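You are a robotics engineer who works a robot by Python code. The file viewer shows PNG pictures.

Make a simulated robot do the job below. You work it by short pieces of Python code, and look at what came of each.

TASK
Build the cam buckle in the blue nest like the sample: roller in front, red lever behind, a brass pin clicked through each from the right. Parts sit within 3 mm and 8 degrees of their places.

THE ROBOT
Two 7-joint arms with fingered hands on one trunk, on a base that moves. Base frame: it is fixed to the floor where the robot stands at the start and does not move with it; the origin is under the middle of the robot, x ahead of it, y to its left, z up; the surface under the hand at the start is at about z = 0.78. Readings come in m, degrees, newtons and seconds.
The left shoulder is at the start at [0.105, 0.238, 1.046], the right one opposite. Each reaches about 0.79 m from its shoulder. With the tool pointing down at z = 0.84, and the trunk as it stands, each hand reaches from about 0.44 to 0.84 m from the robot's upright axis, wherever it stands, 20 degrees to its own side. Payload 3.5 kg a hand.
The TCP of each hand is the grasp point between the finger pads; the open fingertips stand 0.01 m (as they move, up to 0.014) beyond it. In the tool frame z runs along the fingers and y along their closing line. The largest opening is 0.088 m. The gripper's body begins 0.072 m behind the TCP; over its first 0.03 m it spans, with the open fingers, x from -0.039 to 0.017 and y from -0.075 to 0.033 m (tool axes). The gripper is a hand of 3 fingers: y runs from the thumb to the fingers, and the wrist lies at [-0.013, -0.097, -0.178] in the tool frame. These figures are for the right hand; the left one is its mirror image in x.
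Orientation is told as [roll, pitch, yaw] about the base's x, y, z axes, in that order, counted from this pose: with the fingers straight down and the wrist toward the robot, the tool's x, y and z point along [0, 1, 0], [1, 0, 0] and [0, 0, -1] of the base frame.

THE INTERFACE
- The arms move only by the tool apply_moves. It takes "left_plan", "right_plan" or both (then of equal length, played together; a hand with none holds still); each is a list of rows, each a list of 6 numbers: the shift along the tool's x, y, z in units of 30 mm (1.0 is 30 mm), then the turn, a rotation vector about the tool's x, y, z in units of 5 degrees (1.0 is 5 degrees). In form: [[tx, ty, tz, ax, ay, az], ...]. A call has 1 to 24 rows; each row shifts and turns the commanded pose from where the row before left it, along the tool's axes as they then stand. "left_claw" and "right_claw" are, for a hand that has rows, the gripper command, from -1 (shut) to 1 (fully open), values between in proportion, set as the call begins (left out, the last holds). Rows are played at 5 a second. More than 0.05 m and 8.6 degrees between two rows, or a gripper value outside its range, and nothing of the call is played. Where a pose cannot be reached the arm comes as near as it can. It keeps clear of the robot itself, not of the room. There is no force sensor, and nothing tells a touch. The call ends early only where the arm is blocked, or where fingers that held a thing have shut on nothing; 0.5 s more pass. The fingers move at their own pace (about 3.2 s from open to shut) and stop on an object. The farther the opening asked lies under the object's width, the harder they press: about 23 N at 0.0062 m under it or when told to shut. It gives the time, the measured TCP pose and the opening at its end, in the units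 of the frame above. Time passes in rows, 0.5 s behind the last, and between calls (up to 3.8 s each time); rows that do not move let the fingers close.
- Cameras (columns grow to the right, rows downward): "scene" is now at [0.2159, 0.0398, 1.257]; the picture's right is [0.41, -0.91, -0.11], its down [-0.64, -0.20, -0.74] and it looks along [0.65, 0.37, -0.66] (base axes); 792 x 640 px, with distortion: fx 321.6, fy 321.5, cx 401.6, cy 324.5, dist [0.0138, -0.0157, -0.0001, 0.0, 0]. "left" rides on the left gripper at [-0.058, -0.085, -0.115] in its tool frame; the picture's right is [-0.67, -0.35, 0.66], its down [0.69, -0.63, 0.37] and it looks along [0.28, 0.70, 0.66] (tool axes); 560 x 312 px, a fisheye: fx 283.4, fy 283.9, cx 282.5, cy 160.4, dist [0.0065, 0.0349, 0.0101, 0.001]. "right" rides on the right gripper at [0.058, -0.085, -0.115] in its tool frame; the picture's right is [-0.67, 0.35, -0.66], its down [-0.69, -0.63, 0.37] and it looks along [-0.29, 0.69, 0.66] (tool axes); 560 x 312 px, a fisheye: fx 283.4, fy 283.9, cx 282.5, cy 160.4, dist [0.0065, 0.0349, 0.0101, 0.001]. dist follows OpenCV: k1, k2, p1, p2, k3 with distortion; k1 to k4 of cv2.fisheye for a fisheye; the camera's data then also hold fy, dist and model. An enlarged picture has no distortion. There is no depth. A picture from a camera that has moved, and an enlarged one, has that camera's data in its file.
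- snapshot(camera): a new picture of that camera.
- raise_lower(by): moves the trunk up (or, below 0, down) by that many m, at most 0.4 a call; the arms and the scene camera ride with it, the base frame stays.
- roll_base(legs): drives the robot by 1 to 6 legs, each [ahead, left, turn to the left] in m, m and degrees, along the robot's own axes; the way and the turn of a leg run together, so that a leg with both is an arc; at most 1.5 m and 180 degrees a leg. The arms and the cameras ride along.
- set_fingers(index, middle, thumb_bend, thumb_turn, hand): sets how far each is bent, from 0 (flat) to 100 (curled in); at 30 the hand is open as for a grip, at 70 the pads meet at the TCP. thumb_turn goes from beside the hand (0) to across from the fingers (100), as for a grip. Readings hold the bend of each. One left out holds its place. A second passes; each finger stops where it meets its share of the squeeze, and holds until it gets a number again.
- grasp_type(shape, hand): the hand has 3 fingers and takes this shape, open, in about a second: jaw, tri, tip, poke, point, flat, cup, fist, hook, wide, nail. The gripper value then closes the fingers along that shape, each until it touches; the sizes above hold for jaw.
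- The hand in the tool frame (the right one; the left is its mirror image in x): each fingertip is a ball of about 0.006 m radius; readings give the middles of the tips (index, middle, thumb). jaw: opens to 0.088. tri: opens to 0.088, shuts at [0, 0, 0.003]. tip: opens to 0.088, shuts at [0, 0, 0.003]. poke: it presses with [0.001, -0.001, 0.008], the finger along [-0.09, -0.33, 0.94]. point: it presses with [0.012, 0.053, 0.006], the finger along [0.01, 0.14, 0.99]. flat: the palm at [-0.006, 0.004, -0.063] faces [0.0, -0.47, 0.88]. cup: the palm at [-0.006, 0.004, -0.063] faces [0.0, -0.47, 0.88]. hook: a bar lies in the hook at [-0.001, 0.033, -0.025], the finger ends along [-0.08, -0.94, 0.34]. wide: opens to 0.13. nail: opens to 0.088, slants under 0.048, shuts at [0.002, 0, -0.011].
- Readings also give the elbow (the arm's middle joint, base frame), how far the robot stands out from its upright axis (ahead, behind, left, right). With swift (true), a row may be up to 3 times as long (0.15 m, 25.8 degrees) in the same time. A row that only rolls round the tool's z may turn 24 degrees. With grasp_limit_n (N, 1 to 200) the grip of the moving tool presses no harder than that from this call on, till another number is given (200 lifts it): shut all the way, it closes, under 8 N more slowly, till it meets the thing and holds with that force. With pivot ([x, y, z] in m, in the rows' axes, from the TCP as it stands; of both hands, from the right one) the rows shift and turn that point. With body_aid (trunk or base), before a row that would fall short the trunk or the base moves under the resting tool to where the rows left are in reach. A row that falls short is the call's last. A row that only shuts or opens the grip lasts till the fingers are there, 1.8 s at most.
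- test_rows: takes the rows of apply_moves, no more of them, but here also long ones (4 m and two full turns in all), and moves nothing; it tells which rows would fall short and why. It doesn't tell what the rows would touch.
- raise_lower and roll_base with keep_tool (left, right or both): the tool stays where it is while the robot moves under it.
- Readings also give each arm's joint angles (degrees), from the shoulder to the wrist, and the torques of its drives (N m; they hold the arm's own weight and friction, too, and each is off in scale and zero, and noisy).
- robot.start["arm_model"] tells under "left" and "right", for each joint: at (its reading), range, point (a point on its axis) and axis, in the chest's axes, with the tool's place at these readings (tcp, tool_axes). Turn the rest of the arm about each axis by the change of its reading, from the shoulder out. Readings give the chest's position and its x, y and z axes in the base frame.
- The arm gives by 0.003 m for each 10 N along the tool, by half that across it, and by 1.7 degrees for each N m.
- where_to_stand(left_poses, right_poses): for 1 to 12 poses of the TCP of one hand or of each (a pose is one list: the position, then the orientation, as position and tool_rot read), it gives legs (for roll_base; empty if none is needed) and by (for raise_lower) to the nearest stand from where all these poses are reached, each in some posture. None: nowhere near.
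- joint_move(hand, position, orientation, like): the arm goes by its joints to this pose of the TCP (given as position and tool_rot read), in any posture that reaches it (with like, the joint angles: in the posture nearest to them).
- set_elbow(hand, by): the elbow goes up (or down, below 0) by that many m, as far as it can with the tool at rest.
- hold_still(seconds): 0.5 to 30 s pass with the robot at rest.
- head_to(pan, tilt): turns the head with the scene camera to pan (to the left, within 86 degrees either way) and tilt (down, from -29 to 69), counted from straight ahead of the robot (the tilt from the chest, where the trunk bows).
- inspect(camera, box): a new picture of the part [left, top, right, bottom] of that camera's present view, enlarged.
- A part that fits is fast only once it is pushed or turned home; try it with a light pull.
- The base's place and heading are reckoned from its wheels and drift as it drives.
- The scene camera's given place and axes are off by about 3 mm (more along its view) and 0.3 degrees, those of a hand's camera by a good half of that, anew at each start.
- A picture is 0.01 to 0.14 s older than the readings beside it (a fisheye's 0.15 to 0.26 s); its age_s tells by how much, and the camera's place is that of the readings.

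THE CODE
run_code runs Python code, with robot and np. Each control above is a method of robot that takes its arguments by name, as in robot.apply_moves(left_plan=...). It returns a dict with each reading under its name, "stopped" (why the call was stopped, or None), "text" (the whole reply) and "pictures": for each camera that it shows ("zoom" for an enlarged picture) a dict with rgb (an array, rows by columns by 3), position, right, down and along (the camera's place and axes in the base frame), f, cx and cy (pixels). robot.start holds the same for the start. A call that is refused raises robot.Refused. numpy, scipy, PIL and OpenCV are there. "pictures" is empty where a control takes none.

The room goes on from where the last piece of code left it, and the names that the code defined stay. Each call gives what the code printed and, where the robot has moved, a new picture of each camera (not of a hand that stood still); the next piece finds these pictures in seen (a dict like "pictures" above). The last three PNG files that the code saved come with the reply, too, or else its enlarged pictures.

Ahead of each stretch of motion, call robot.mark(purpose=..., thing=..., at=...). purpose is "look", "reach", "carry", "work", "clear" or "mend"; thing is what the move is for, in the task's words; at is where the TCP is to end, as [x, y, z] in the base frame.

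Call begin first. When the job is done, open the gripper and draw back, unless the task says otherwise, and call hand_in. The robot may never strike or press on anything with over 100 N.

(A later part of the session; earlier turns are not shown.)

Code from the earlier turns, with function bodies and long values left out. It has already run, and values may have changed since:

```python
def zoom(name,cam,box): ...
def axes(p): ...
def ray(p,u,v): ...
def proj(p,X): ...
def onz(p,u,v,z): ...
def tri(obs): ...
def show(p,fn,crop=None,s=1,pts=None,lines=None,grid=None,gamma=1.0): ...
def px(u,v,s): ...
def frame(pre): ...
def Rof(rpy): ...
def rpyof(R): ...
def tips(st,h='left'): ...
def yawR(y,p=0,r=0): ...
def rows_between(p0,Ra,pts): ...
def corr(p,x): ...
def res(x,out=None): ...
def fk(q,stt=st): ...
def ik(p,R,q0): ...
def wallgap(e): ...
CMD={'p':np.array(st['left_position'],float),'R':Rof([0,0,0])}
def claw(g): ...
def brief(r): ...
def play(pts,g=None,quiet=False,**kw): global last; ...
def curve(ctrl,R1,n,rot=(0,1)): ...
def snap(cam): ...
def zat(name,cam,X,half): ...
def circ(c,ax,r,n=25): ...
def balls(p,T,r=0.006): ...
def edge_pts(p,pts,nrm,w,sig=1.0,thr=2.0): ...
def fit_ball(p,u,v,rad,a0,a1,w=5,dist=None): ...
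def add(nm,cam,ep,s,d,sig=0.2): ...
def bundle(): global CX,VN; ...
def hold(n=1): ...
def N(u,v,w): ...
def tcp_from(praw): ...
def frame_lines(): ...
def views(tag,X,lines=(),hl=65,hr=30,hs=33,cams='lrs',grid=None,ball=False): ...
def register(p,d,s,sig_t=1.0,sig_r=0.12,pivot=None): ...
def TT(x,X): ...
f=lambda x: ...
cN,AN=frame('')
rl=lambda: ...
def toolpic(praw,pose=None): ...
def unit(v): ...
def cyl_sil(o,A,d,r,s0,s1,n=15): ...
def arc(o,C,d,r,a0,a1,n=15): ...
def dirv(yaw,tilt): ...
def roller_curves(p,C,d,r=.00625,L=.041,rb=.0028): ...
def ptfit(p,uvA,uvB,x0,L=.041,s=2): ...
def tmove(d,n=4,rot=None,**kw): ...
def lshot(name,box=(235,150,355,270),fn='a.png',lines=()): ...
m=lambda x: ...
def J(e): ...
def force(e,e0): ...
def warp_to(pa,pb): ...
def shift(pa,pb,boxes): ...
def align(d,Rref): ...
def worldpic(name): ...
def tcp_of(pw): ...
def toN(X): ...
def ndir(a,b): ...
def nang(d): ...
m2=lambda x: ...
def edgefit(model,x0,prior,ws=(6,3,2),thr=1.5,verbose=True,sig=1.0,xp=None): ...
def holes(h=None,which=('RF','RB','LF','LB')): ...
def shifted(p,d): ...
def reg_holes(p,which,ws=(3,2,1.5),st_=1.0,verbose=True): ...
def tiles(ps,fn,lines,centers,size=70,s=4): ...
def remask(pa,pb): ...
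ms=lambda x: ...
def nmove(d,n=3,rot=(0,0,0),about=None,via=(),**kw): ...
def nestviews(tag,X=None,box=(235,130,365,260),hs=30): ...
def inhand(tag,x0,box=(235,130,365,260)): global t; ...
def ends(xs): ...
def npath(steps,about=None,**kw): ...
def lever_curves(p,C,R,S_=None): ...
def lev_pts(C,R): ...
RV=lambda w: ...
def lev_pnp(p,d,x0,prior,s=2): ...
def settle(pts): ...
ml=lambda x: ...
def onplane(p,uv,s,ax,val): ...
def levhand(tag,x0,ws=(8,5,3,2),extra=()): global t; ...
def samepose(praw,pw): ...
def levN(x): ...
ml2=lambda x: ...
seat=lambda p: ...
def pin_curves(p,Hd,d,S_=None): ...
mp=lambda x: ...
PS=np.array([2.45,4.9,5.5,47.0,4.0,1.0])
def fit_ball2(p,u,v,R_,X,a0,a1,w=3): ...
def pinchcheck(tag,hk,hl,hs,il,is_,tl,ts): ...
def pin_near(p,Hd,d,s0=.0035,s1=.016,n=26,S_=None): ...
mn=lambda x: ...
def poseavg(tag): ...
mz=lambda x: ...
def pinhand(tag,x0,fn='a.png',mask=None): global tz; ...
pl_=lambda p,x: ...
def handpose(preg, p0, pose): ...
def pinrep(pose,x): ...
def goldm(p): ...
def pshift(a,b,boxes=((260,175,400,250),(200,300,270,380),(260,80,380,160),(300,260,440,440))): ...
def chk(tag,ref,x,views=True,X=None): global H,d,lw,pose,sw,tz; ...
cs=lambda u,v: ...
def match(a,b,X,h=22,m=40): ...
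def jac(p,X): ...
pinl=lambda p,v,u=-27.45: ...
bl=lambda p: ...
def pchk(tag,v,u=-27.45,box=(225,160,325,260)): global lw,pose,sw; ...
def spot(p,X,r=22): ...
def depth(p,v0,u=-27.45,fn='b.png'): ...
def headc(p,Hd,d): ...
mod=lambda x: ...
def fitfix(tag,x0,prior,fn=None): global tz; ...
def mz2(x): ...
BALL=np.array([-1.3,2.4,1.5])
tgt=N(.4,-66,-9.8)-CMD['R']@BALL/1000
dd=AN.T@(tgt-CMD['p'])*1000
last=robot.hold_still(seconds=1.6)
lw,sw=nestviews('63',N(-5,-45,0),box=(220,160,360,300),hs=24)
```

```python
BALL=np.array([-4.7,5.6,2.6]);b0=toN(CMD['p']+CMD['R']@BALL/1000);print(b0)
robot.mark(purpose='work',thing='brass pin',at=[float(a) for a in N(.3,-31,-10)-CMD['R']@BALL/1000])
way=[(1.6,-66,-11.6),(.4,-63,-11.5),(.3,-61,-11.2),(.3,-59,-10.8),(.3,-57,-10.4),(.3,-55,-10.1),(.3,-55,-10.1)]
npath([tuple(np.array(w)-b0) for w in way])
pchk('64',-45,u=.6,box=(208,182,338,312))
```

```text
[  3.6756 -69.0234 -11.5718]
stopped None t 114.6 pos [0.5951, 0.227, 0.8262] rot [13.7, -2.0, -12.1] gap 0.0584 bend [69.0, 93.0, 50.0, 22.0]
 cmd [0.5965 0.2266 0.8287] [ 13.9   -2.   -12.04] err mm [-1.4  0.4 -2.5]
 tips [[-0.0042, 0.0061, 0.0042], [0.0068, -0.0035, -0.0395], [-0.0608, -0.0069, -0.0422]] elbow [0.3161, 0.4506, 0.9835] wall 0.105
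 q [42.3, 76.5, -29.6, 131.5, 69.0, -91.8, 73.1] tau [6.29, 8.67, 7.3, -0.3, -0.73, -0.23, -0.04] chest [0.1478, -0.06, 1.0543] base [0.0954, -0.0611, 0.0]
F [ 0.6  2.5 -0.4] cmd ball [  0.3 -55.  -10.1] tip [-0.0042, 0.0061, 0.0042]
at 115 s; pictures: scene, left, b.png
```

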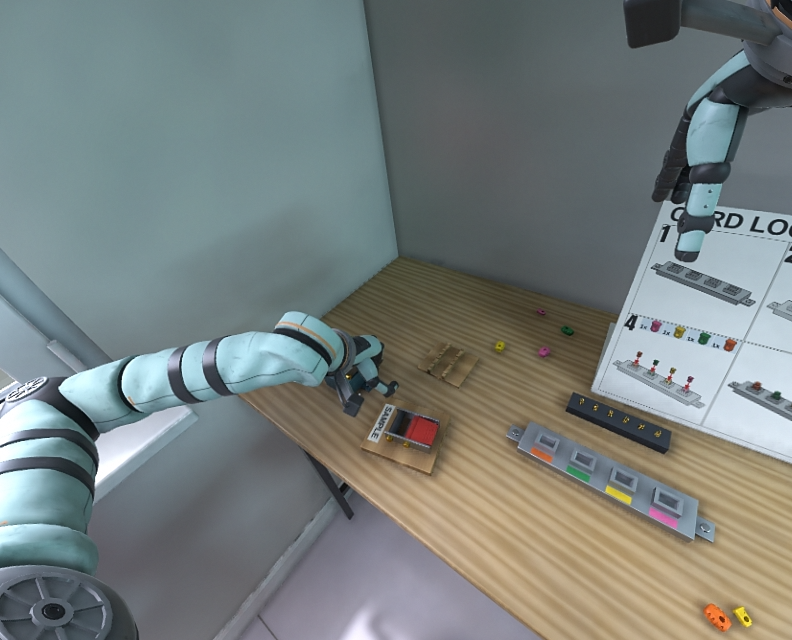

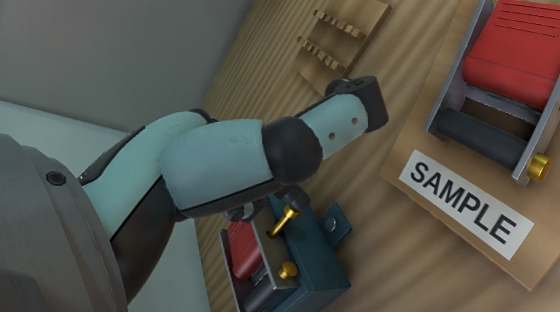

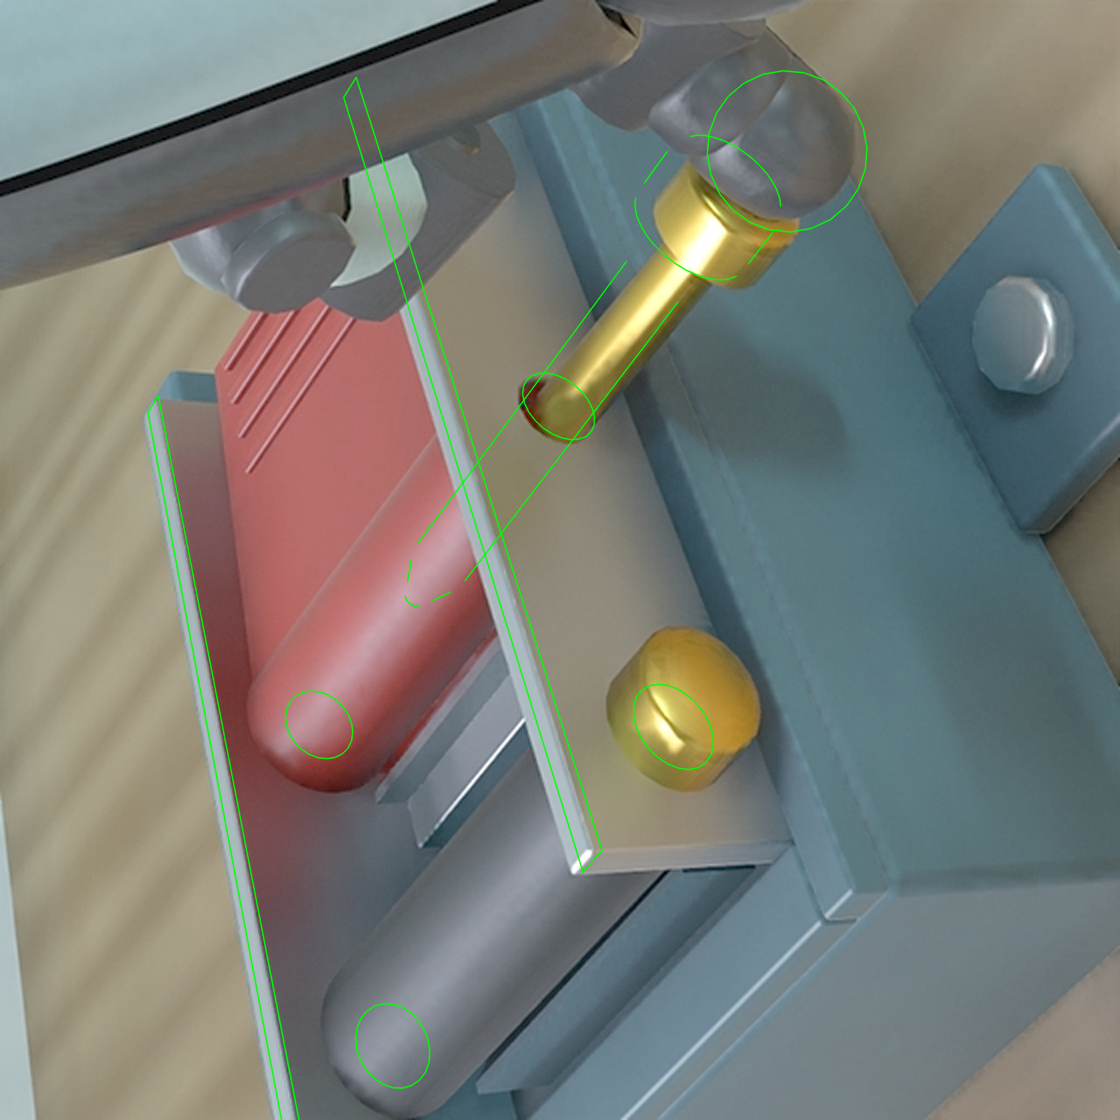

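```python
def depth2(p,v0,fn='b.png',pr=(2,2,1)):
    def m0(x):
        q=corr(p,np.r_[x,0,0,0]);L=lambda v,a,b:np.array([N(u,v,0) for u in np.linspace(a,b,10)])
        return [(q,headc(q,N(-27.45,-23.8,-9.5),ndir(0,0))+[L(-21.2,-34,-8),L(-23.8,-34,-8),L(21.2,-20,10)])]
    xr=edgefit(m0,np.zeros(3),np.array([1.5,1.5,1]),ws=(12,8,5,3),thr=.8,sig=1.2);q=m0(xr)[0][0]
    def mod(x):
        d=ndir(x[1],x[2]);Hd=N(.6,-23.8,-9.5)-d*x[0]/1000;o=q['position'];rs,rh,lh=PS[:3]/1000
        return [(q,cyl_sil(o,Hd,d,rh,-lh+.0025,-.0008,6)+[arc(o,Hd,d,rh,-85,85,24)])]
    x=edgefit(mod,[v0,0,0],np.array(pr),ws=(12,7,4),thr=.8,sig=1.5)
    show(q,fn,s=2,gamma=.6,lines=frame_lines()+mod(x)[0][1]+seat(q)[:3]+m0(xr)[0][1]);return x,q
npath([(.1,2,.4),(.2,4,.8),(.2,6,1),(.2,8,1),(.2,8,1)])
pchk('65',-40,u=.6,box=(208,182,338,312));x,q=depth2(lw,17)
```

```text
stopped None t 116.1 pos [0.5976, 0.2293, 0.8299] rot [13.5, -1.9, -12.3] gap 0.0594 bend [70.0, 93.0, 50.0, 22.0]
 cmd [0.5984 0.2344 0.8297] [ 13.9   -2.   -12.04] err mm [-0.8 -5.1  0.2]
 tips [[-0.0032, 0.0052, 0.0031], [0.0068, -0.0035, -0.0395], [-0.0608, -0.0069, -0.0422]] elbow [0.3159, 0.4531, 0.9887] wall 0.102
 q [41.7, 77.4, -28.7, 130.9, 69.3, -90.0, 71.7] tau [5.31, 11.52, 7.57, -3.45, -1.9, -1.66, -0.27] chest [0.1484, -0.0613, 1.0533] base [0.0954, -0.0611, 0.0]
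F [ 2.7 10.9 -2. ] cmd ball [  0.5 -47.   -9.1] tip [-0.0032, 0.0052, 0.0031]
fit [ 0.096 -2.562 -5.196] sd [0.03 0.18 0.42] n [(47, 76)] med px 0.51
fit [17.095  0.243 -0.735] sd [0.36 0.87 0.91] n [(36, 36)] med px 0.22
at 116 s; pictures: scene, left, b.png
```

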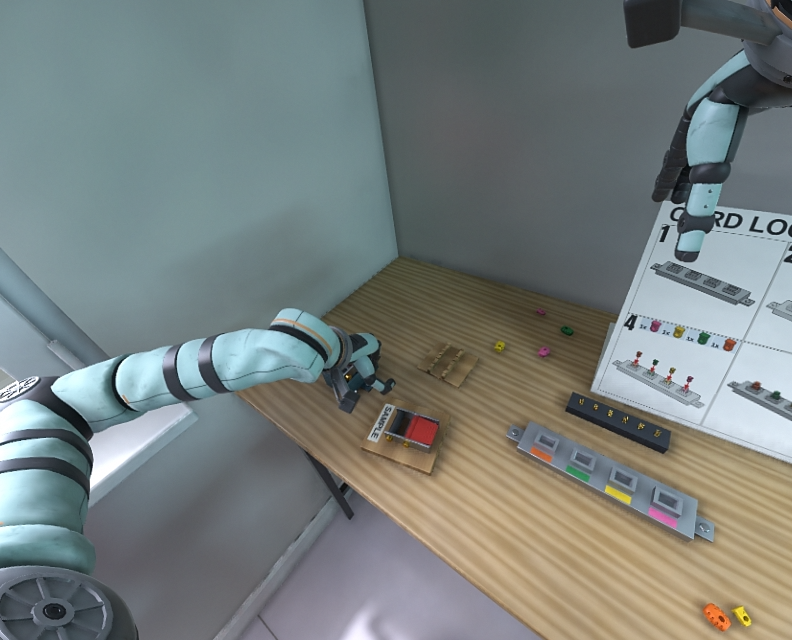

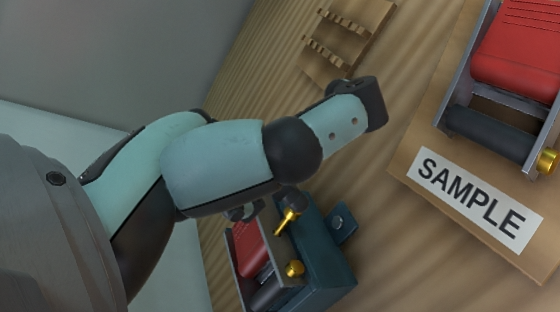

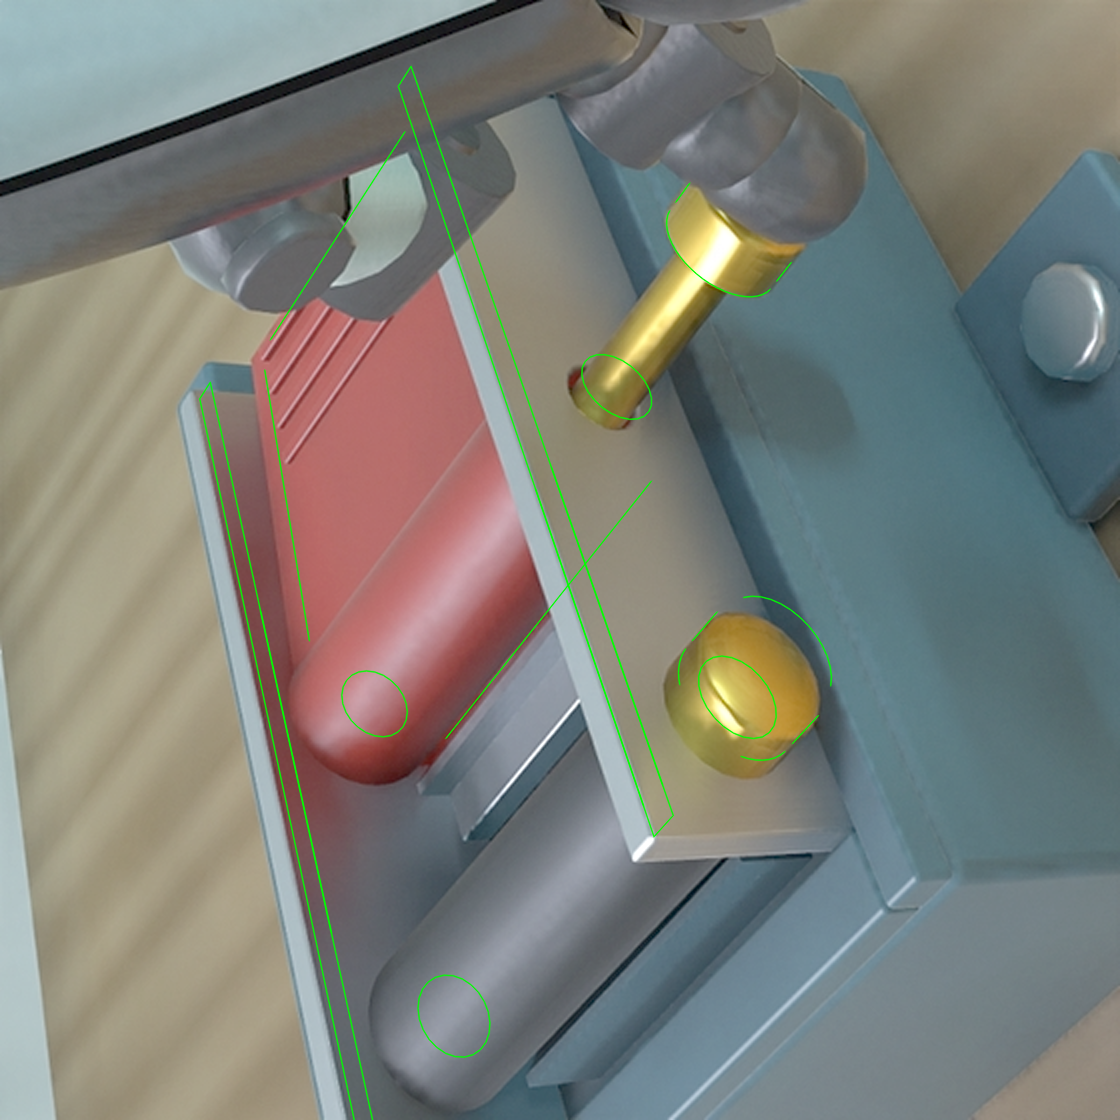

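```python
def pre(p):
    A=N(-36.1,-22.5,-.1);return register(p,[(A,spot(p,A,30))],1,1.0,.1)
x,q=depth2(pre(lw),19,fn='a.png')
npath([(0,2,0),(0,4,0),(0,6,0),(0,6,0)])
pchk('66',-36,u=.6,box=(208,182,338,312));x,q=depth2(pre(lw),13.5)
```

```text
reg [ 1.42 -1.28  0.61  0.04  0.03 -0.02] res mm [ 0.03 -0.03]
fit [-0.194 -1.442 -3.14 ] sd [0.02 0.08 0.18] n [(76, 76)] med px 0.45
fit [18.646  0.81   0.349] sd [0.31 0.7  0.77] n [(36, 36)] med px 0.21
stopped None t 117.3 pos [0.5992, 0.2392, 0.8292] rot [13.6, -1.9, -12.3] gap 0.0546 bend [68.0, 93.0, 50.0, 22.0]
 cmd [0.5997 0.2402 0.8297] [ 13.9   -2.   -12.04] err mm [-0.5 -1.  -0.5]
 tips [[-0.0103, 0.0076, 0.0025], [0.0068, -0.0035, -0.0395], [-0.0608, -0.0069, -0.0422]] elbow [0.3084, 0.4557, 0.9907] wall 0.101
 q [40.6, 78.5, -28.0, 130.3, 69.2, -88.2, 70.3] tau [5.78, 10.31, 7.83, -2.26, -1.45, -0.69, -0.13] chest [0.1486, -0.0602, 1.0515] base [0.0954, -0.0611, 0.0]
F [ 3.7  6.2 -1.7] cmd ball [  0.5 -41.   -9.1] tip [-0.0103, 0.0076, 0.0025]
reg [ 2.67 -0.9   0.34  0.02  0.06 -0.03] res mm [ 0.06 -0.02]
fit [-0.268 -1.358 -3.374] sd [0.02 0.07 0.18] n [(76, 76)] med px 0.38
fit [12.39  -3.223 -0.021] sd [0.28 1.06 0.97] n [(19, 36)] med px 1.79
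at 117 s; pictures: scene, left, a.png, b.png
```

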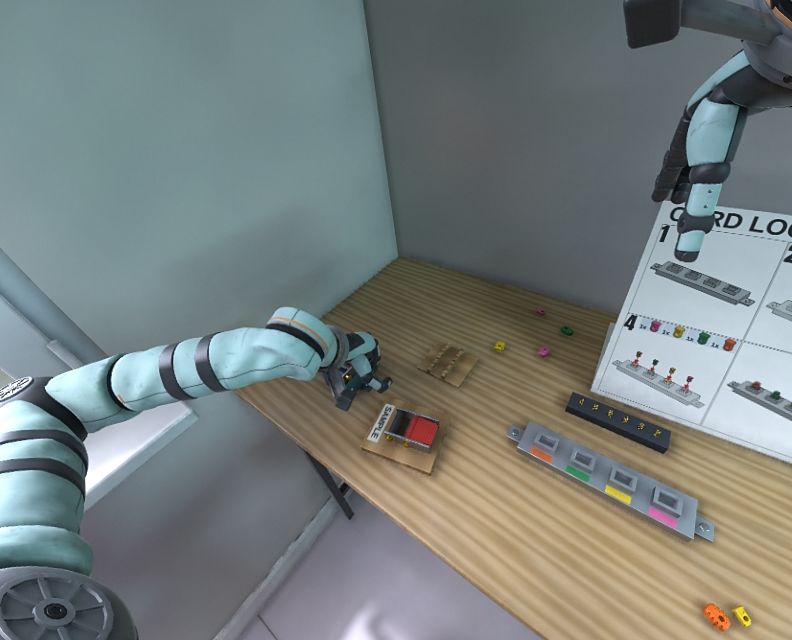

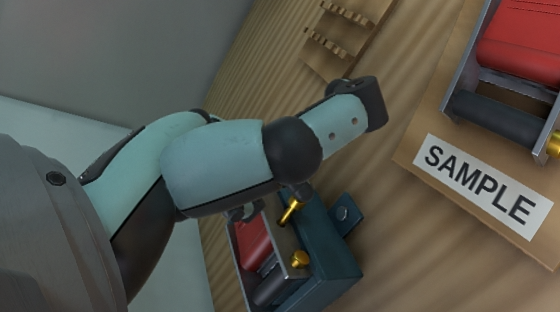

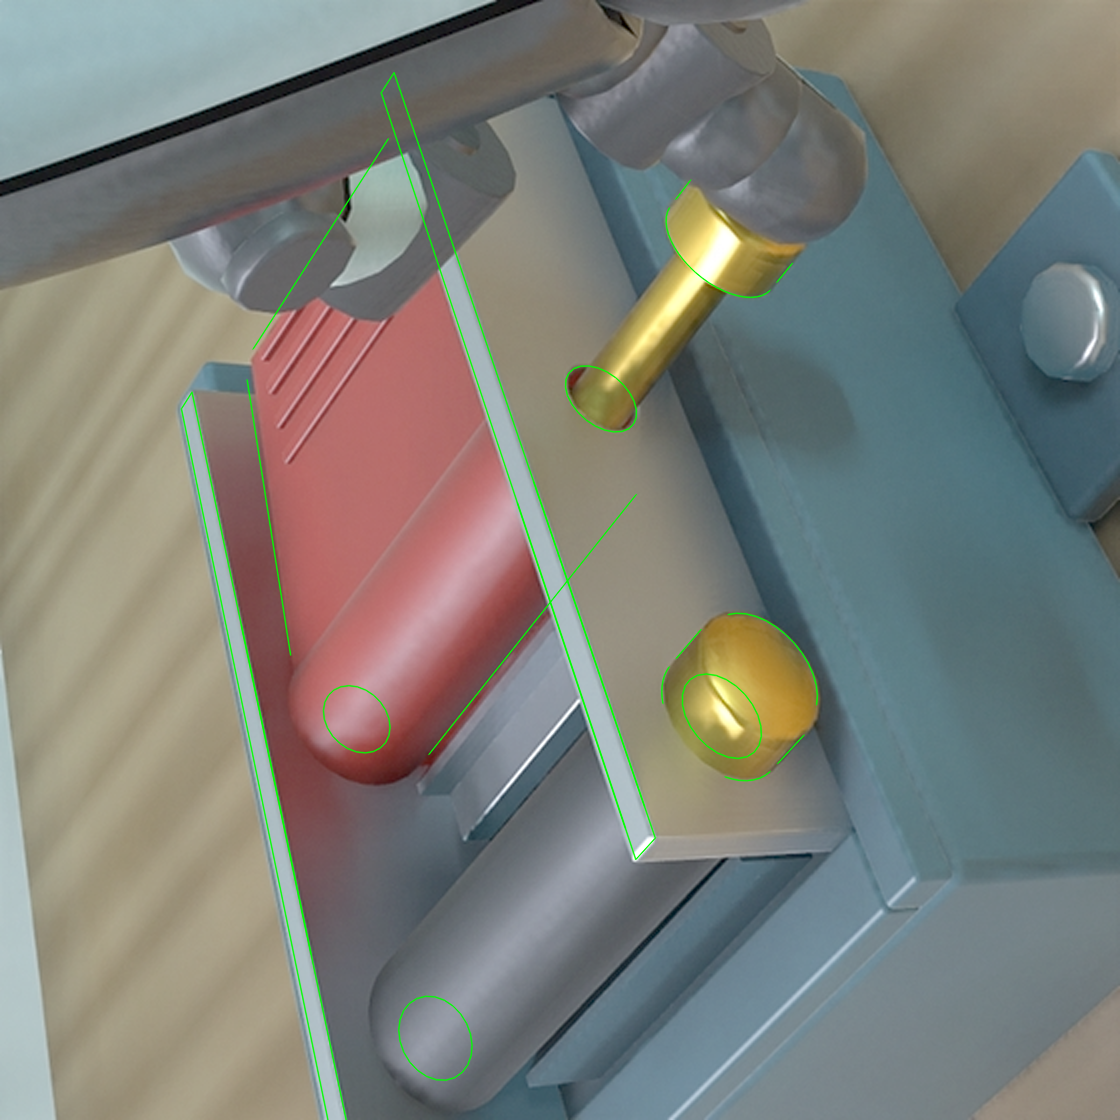

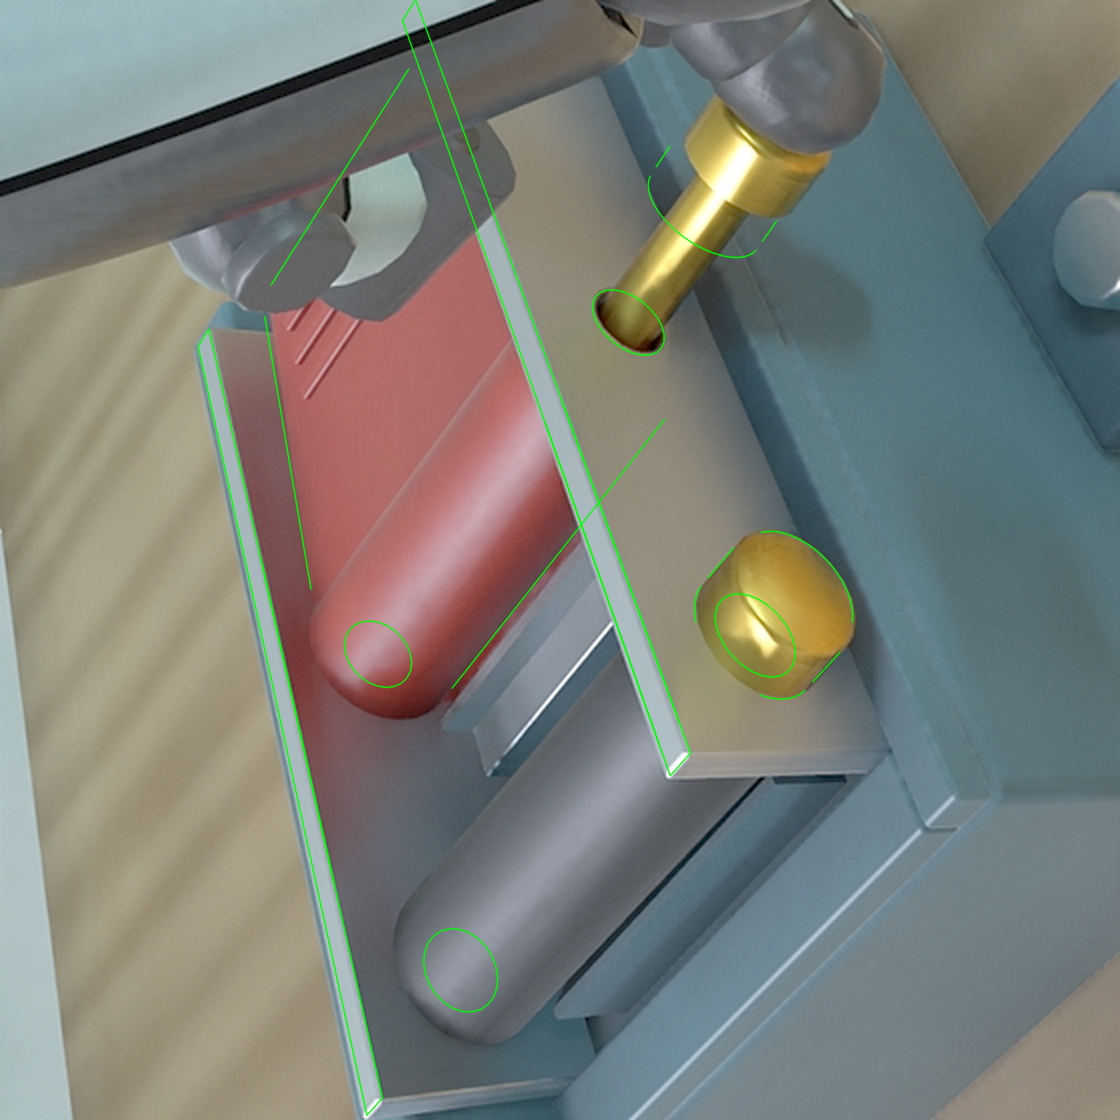

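```python
x,q=depth2(pre(lw),16.5,fn='a.png')
vface=-23.1-x[0]-5.5;print(vface)
BALL=np.array([-1.3,2.4,1.8]);b0=toN(CMD['p']+CMD['R']@BALL/1000);print(b0)
b1=np.array([.4,vface-10,-10.0]);dd=b1-b0;print(dd)
robot.mark(purpose='mend',thing='brass pin',at=[float(a) for a in N(*b1)-CMD['R']@BALL/1000])
npath([tuple(dd*[0,.2,0]),tuple(dd*[0,.5,0]),tuple(dd*[.5,.85,.5]),tuple(dd)])
last=robot.grasp_type(shape='poke',hand='left');brief(last)
last=robot.set_fingers(thumb_turn=25,hand='left');brief(last);e0=last
pchk('67',-40,u=.6,box=(208,182,338,312))
```

```text
reg [ 2.67 -0.9   0.34  0.02  0.06 -0.03] res mm [ 0.06 -0.02]
fit [-0.268 -1.358 -3.374] sd [0.02 0.07 0.18] n [(76, 76)] med px 0.38
fit [17.52  -0.915  0.28 ] sd [0.27 0.73 0.76] n [(36, 36)] med px 0.26
-46.12036840338487
[ -2.7658 -37.9045  -7.6192]
[  3.1658 -18.2159  -2.3808]
stopped None t 118.7 pos [0.5986, 0.2217, 0.8255] rot [13.8, -2.0, -12.0] gap 0.0532 bend [70.0, 93.0, 50.0, 22.0]
 cmd [0.5989 0.2218 0.8273] [ 13.9   -2.   -12.04] err mm [-0.3 -0.1 -1.8]
 tips [[-0.0113, 0.0069, 0.0025], [0.0068, -0.0035, -0.0395], [-0.0608, -0.0069, -0.0422]] elbow [0.3198, 0.4478, 0.9785] wall 0.107
 q [43.4, 75.3, -30.5, 131.2, 68.8, -93.1, 73.9] tau [6.29, 7.03, 7.13, 0.91, -0.39, 0.2, 0.01] chest [0.1486, -0.0593, 1.0524] base [0.0954, -0.061, 0.0]
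stopped None t 120.3 pos [0.5986, 0.2216, 0.8254] rot [13.8, -2.0, -12.1] gap 0.0 bend [69.0, 90.0, 100.0, 92.0]
 cmd [0.5989 0.2218 0.8273] [ 13.9   -2.   -12.04] err mm [-0.3 -0.2 -1.9]
 tips [[-0.0023, 0.0043, 0.0037], [0.0073, -0.0033, -0.0344], [-0.0096, 0.0014, -0.0321]] elbow [0.3198, 0.4478, 0.9785] wall 0.107
 q [43.4, 75.3, -30.5, 131.2, 68.9, -93.1, 73.8] tau [6.73, 7.64, 7.12, 0.79, -0.36, 0.09, 0.01] chest [0.1487, -0.0593, 1.0524] base [0.0954, -0.061, 0.0]
stopped None t 121.6 pos [0.5986, 0.2216, 0.8254] rot [13.8, -2.0, -12.1] gap 0.0308 bend [71.0, 93.0, 100.0, 62.0]
 cmd [0.5989 0.2218 0.8273] [ 13.9   -2.   -12.04] err mm [-0.3 -0.2 -1.9]
 tips [[-0.0019, 0.0004, 0.0034], [0.0076, -0.0026, -0.0394], [-0.0245, -0.0007, -0.0371]] elbow [0.3198, 0.4478, 0.9785] wall 0.107
 q [43.4, 75.3, -30.5, 131.2, 68.9, -93.1, 73.9] tau [6.6, 7.37, 7.1, 0.82, -0.38, 0.13, 0.0] chest [0.1487, -0.0593, 1.0524] base [0.0954, -0.061, 0.0]
F [0. 0. 0.] cmd ball [  0.4 -56.1 -10. ] tip [-0.0019, 0.0004, 0.0034]
at 122 s; pictures: scene, left, a.png, b.png
```

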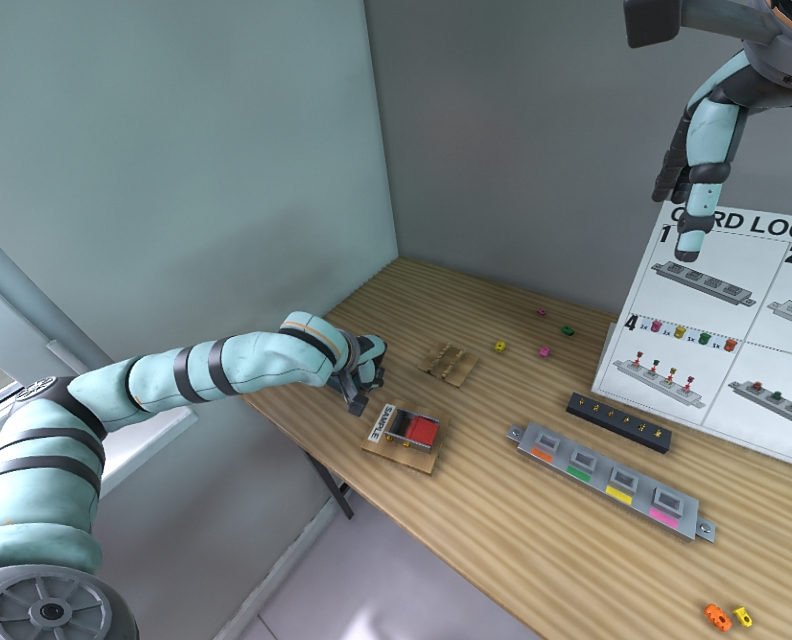

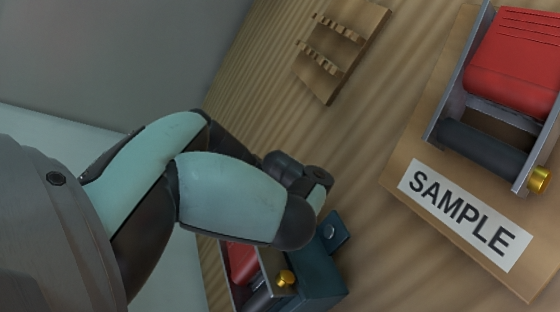

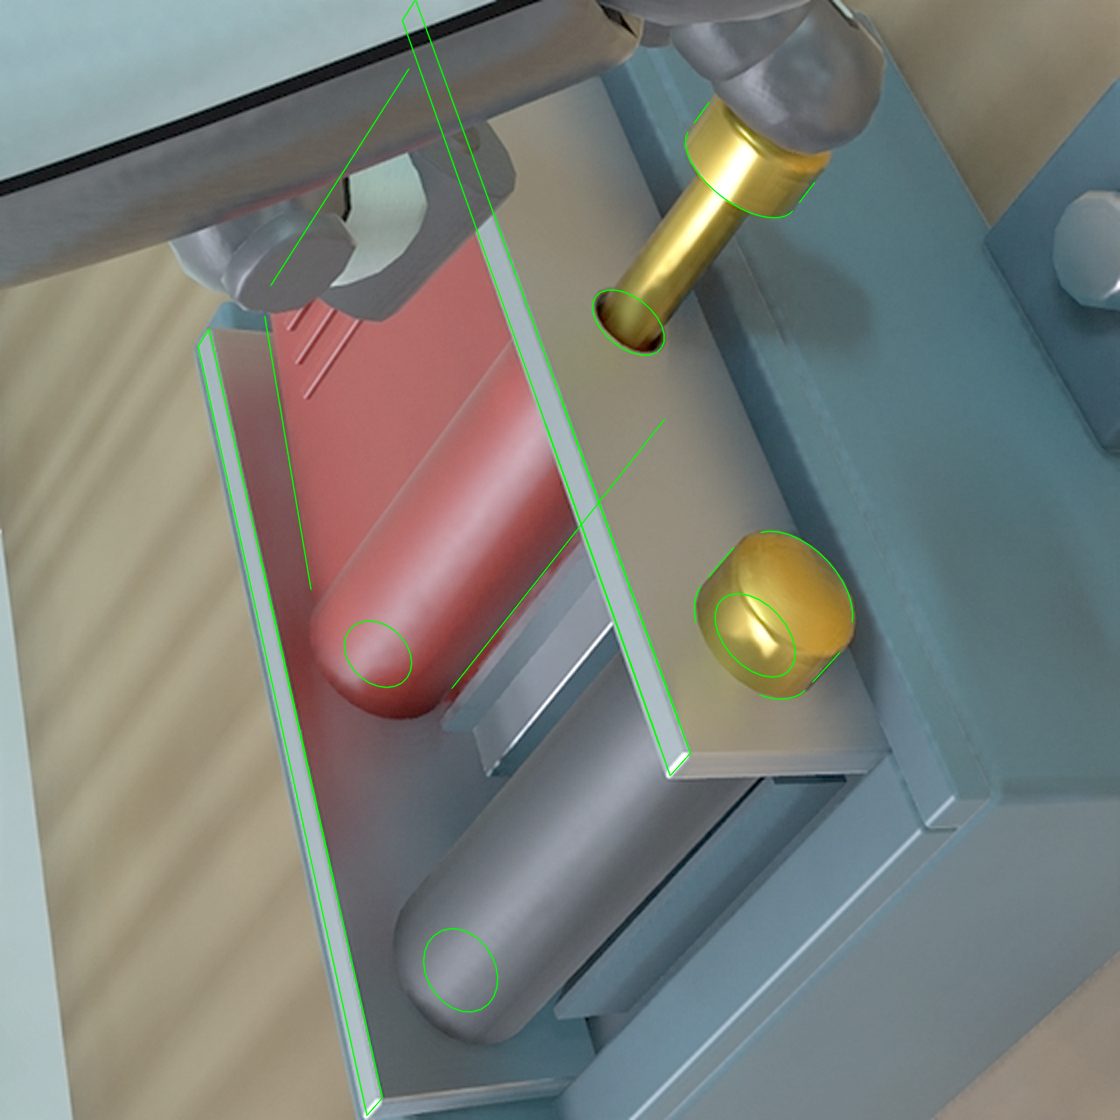

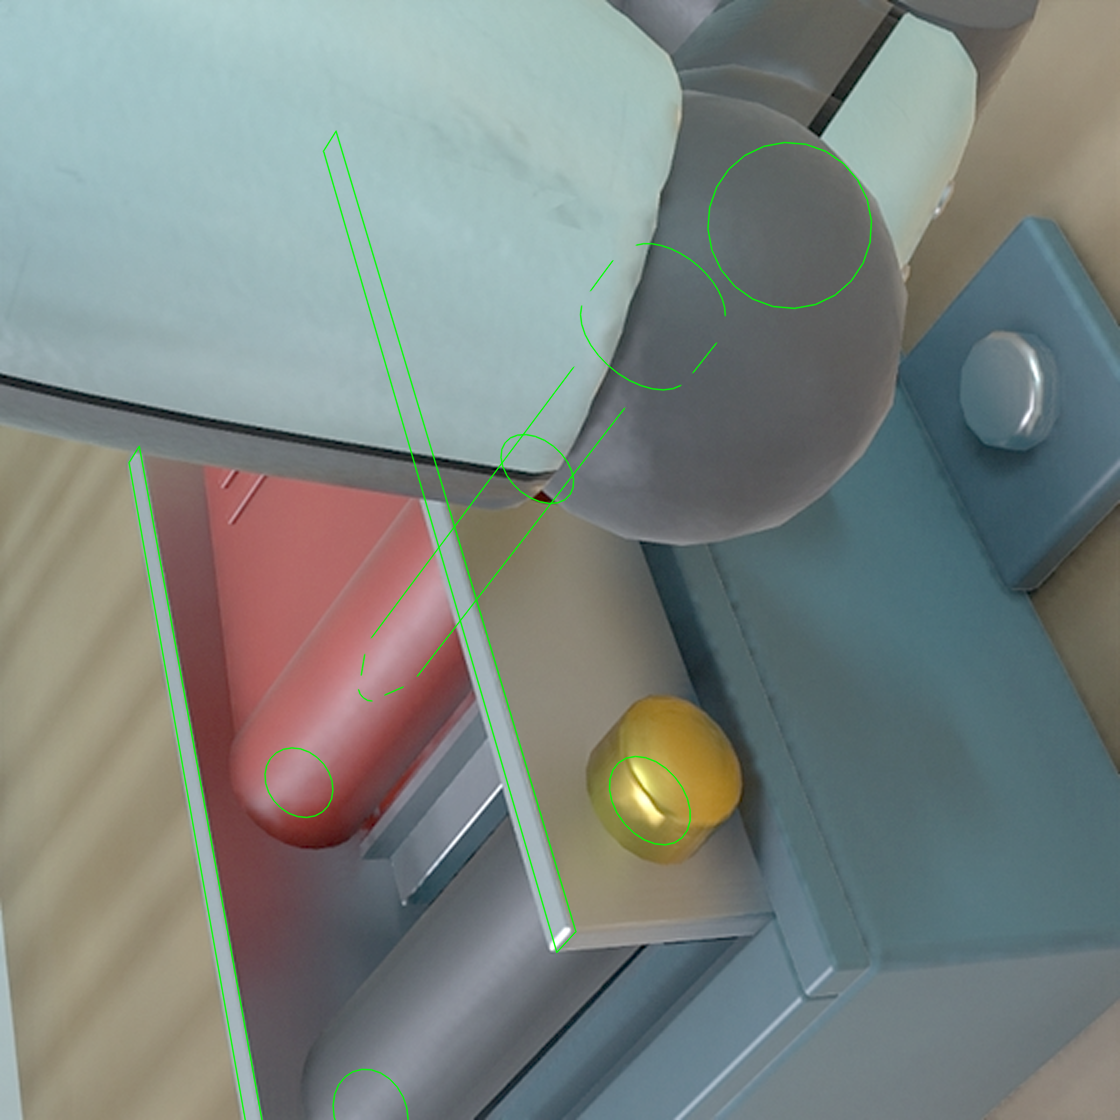

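```python
robot.mark(purpose='work',thing='brass pin',at=[float(a) for a in N(1.2,-28,-9)-CMD['R']@BALL/1000])
npath([(.6,2,.8),(.8,4,1),(.8,6,1),(.8,8,1),(.8,10,1),(.8,12,1),(.8,12,1)])
pchk('68',-38,u=.6,box=(208,182,338,312));show(lw,'a.png',s=2,gamma=.6);x,q=depth2(pre(lw),15.5)
```

```text
stopped None t 123.2 pos [0.6022, 0.231, 0.8273] rot [13.5, -2.0, -12.2] gap 0.0464 bend [71.0, 93.0, 100.0, 25.0]
 cmd [0.6023 0.2333 0.8283] [ 13.9   -2.   -12.04] err mm [-0.1 -2.3 -1. ]
 tips [[-0.0023, 0.0, 0.0019], [0.0081, -0.0042, -0.0393], [-0.0372, 0.0038, -0.0479]] elbow [0.3161, 0.451, 0.9856] wall 0.104
 q [42.2, 76.8, -29.2, 130.1, 69.0, -90.0, 71.3] tau [5.82, 10.79, 8.46, -2.19, -1.6, -0.89, -0.2] chest [0.1487, -0.0606, 1.0521] base [0.0954, -0.0611, 0.0]
F [ 3.2  6.9 -0.2] cmd ball [  1.2 -44.1  -9. ] tip [-0.0023, 0.0, 0.0019]
reg [ 2.26 -1.2   0.6   0.04  0.05 -0.03] res mm [ 0.05 -0.02]
fit [-0.182 -1.757 -3.767] sd [0.02 0.08 0.18] n [(76, 76)] med px 0.45
fit [14.45  -0.408 -0.084] sd [0.26 0.7  0.75] n [(36, 36)] med px 0.22
at 123 s; pictures: scene, left, a.png, b.png
```

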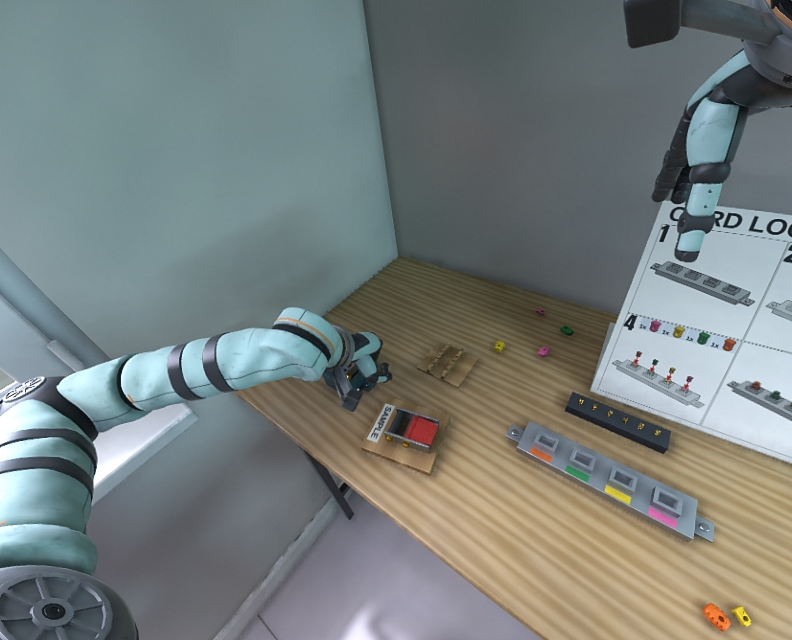

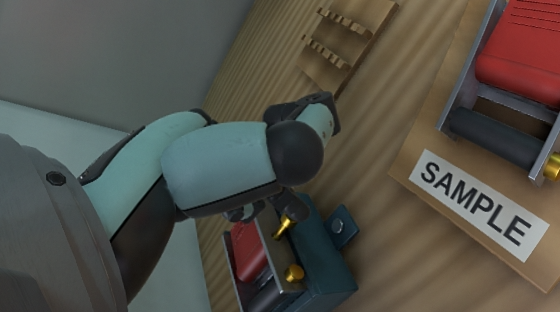

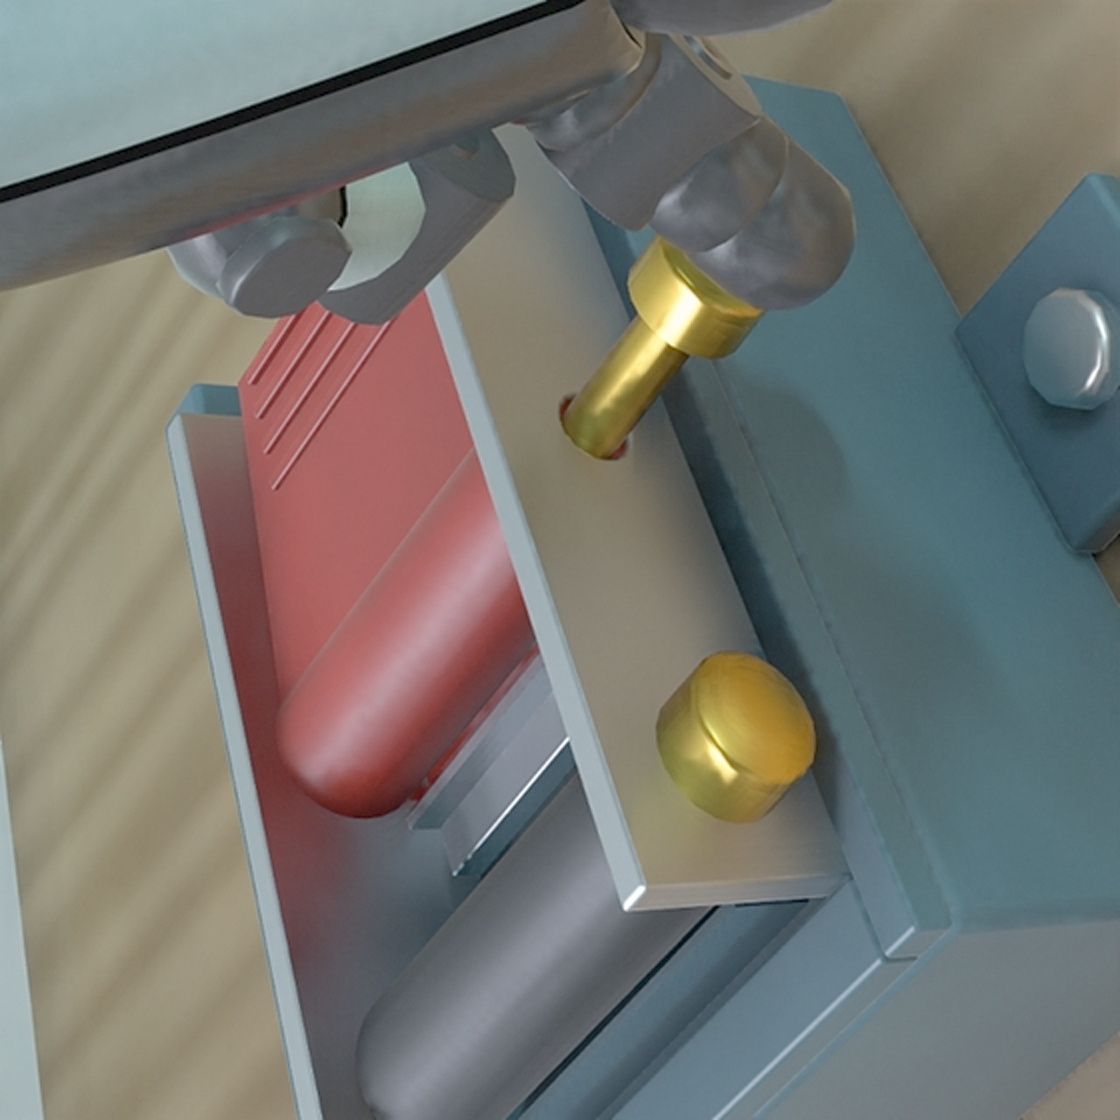

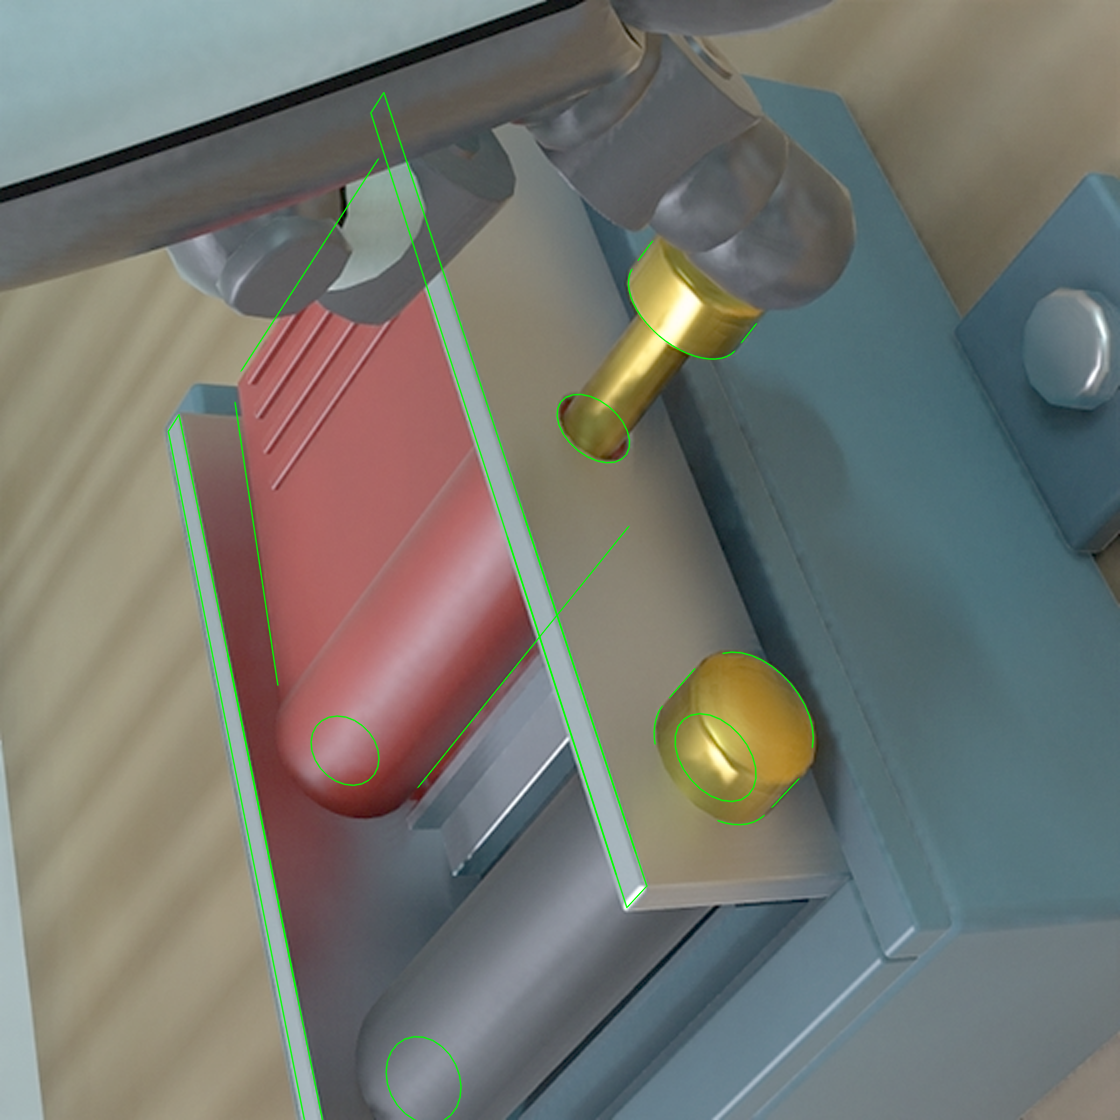

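```python
npath([(0,2,0),(0,4.5,.1),(0,7,.2),(0,9.5,.3),(0,11.7,.3),(0,13.7,.3),(0,15.5,.3),(0,15.5,.3)])
pchk('69',-24,u=.6,box=(225,175,345,295));show(lw,'a.png',s=2,gamma=.6);x,q=depth2(pre(lw),.5,pr=(2,.3,.3));q69=q
```

```text
stopped None t 124.9 pos [0.6056, 0.2436, 0.8278] rot [13.4, -2.0, -12.2] gap 0.0463 bend [72.0, 93.0, 100.0, 25.0]
 cmd [0.6056 0.2485 0.8286] [ 13.9   -2.   -12.04] err mm [ 0.  -4.9 -0.8]
 tips [[-0.0025, -0.0015, 0.0019], [0.0081, -0.0042, -0.0393], [-0.0372, 0.0038, -0.0479]] elbow [0.3078, 0.4554, 0.9928] wall 0.102
 q [40.2, 78.7, -27.6, 128.7, 68.9, -86.2, 68.2] tau [6.02, 11.93, 8.99, -3.45, -2.05, -1.16, -0.26] chest [0.1486, -0.0609, 1.0521] base [0.0954, -0.0611, 0.0]
F [4.5 9.2 0. ] cmd ball [  1.2 -28.6  -8.7] tip [-0.0025, -0.0015, 0.0019]
reg [ 2.37 -1.12  0.37  0.03  0.05 -0.02] res mm [ 0.05 -0.02]
fit [-0.356 -1.317 -3.323] sd [0.02 0.05 0.13] n [(75, 76)] med px 0.47
fit [-0.01   1.58   1.149] sd [0.12 1.17 1.3 ] n [(36, 36)] med px 0.19
at 125 s; pictures: scene, left, a.png, b.png
```

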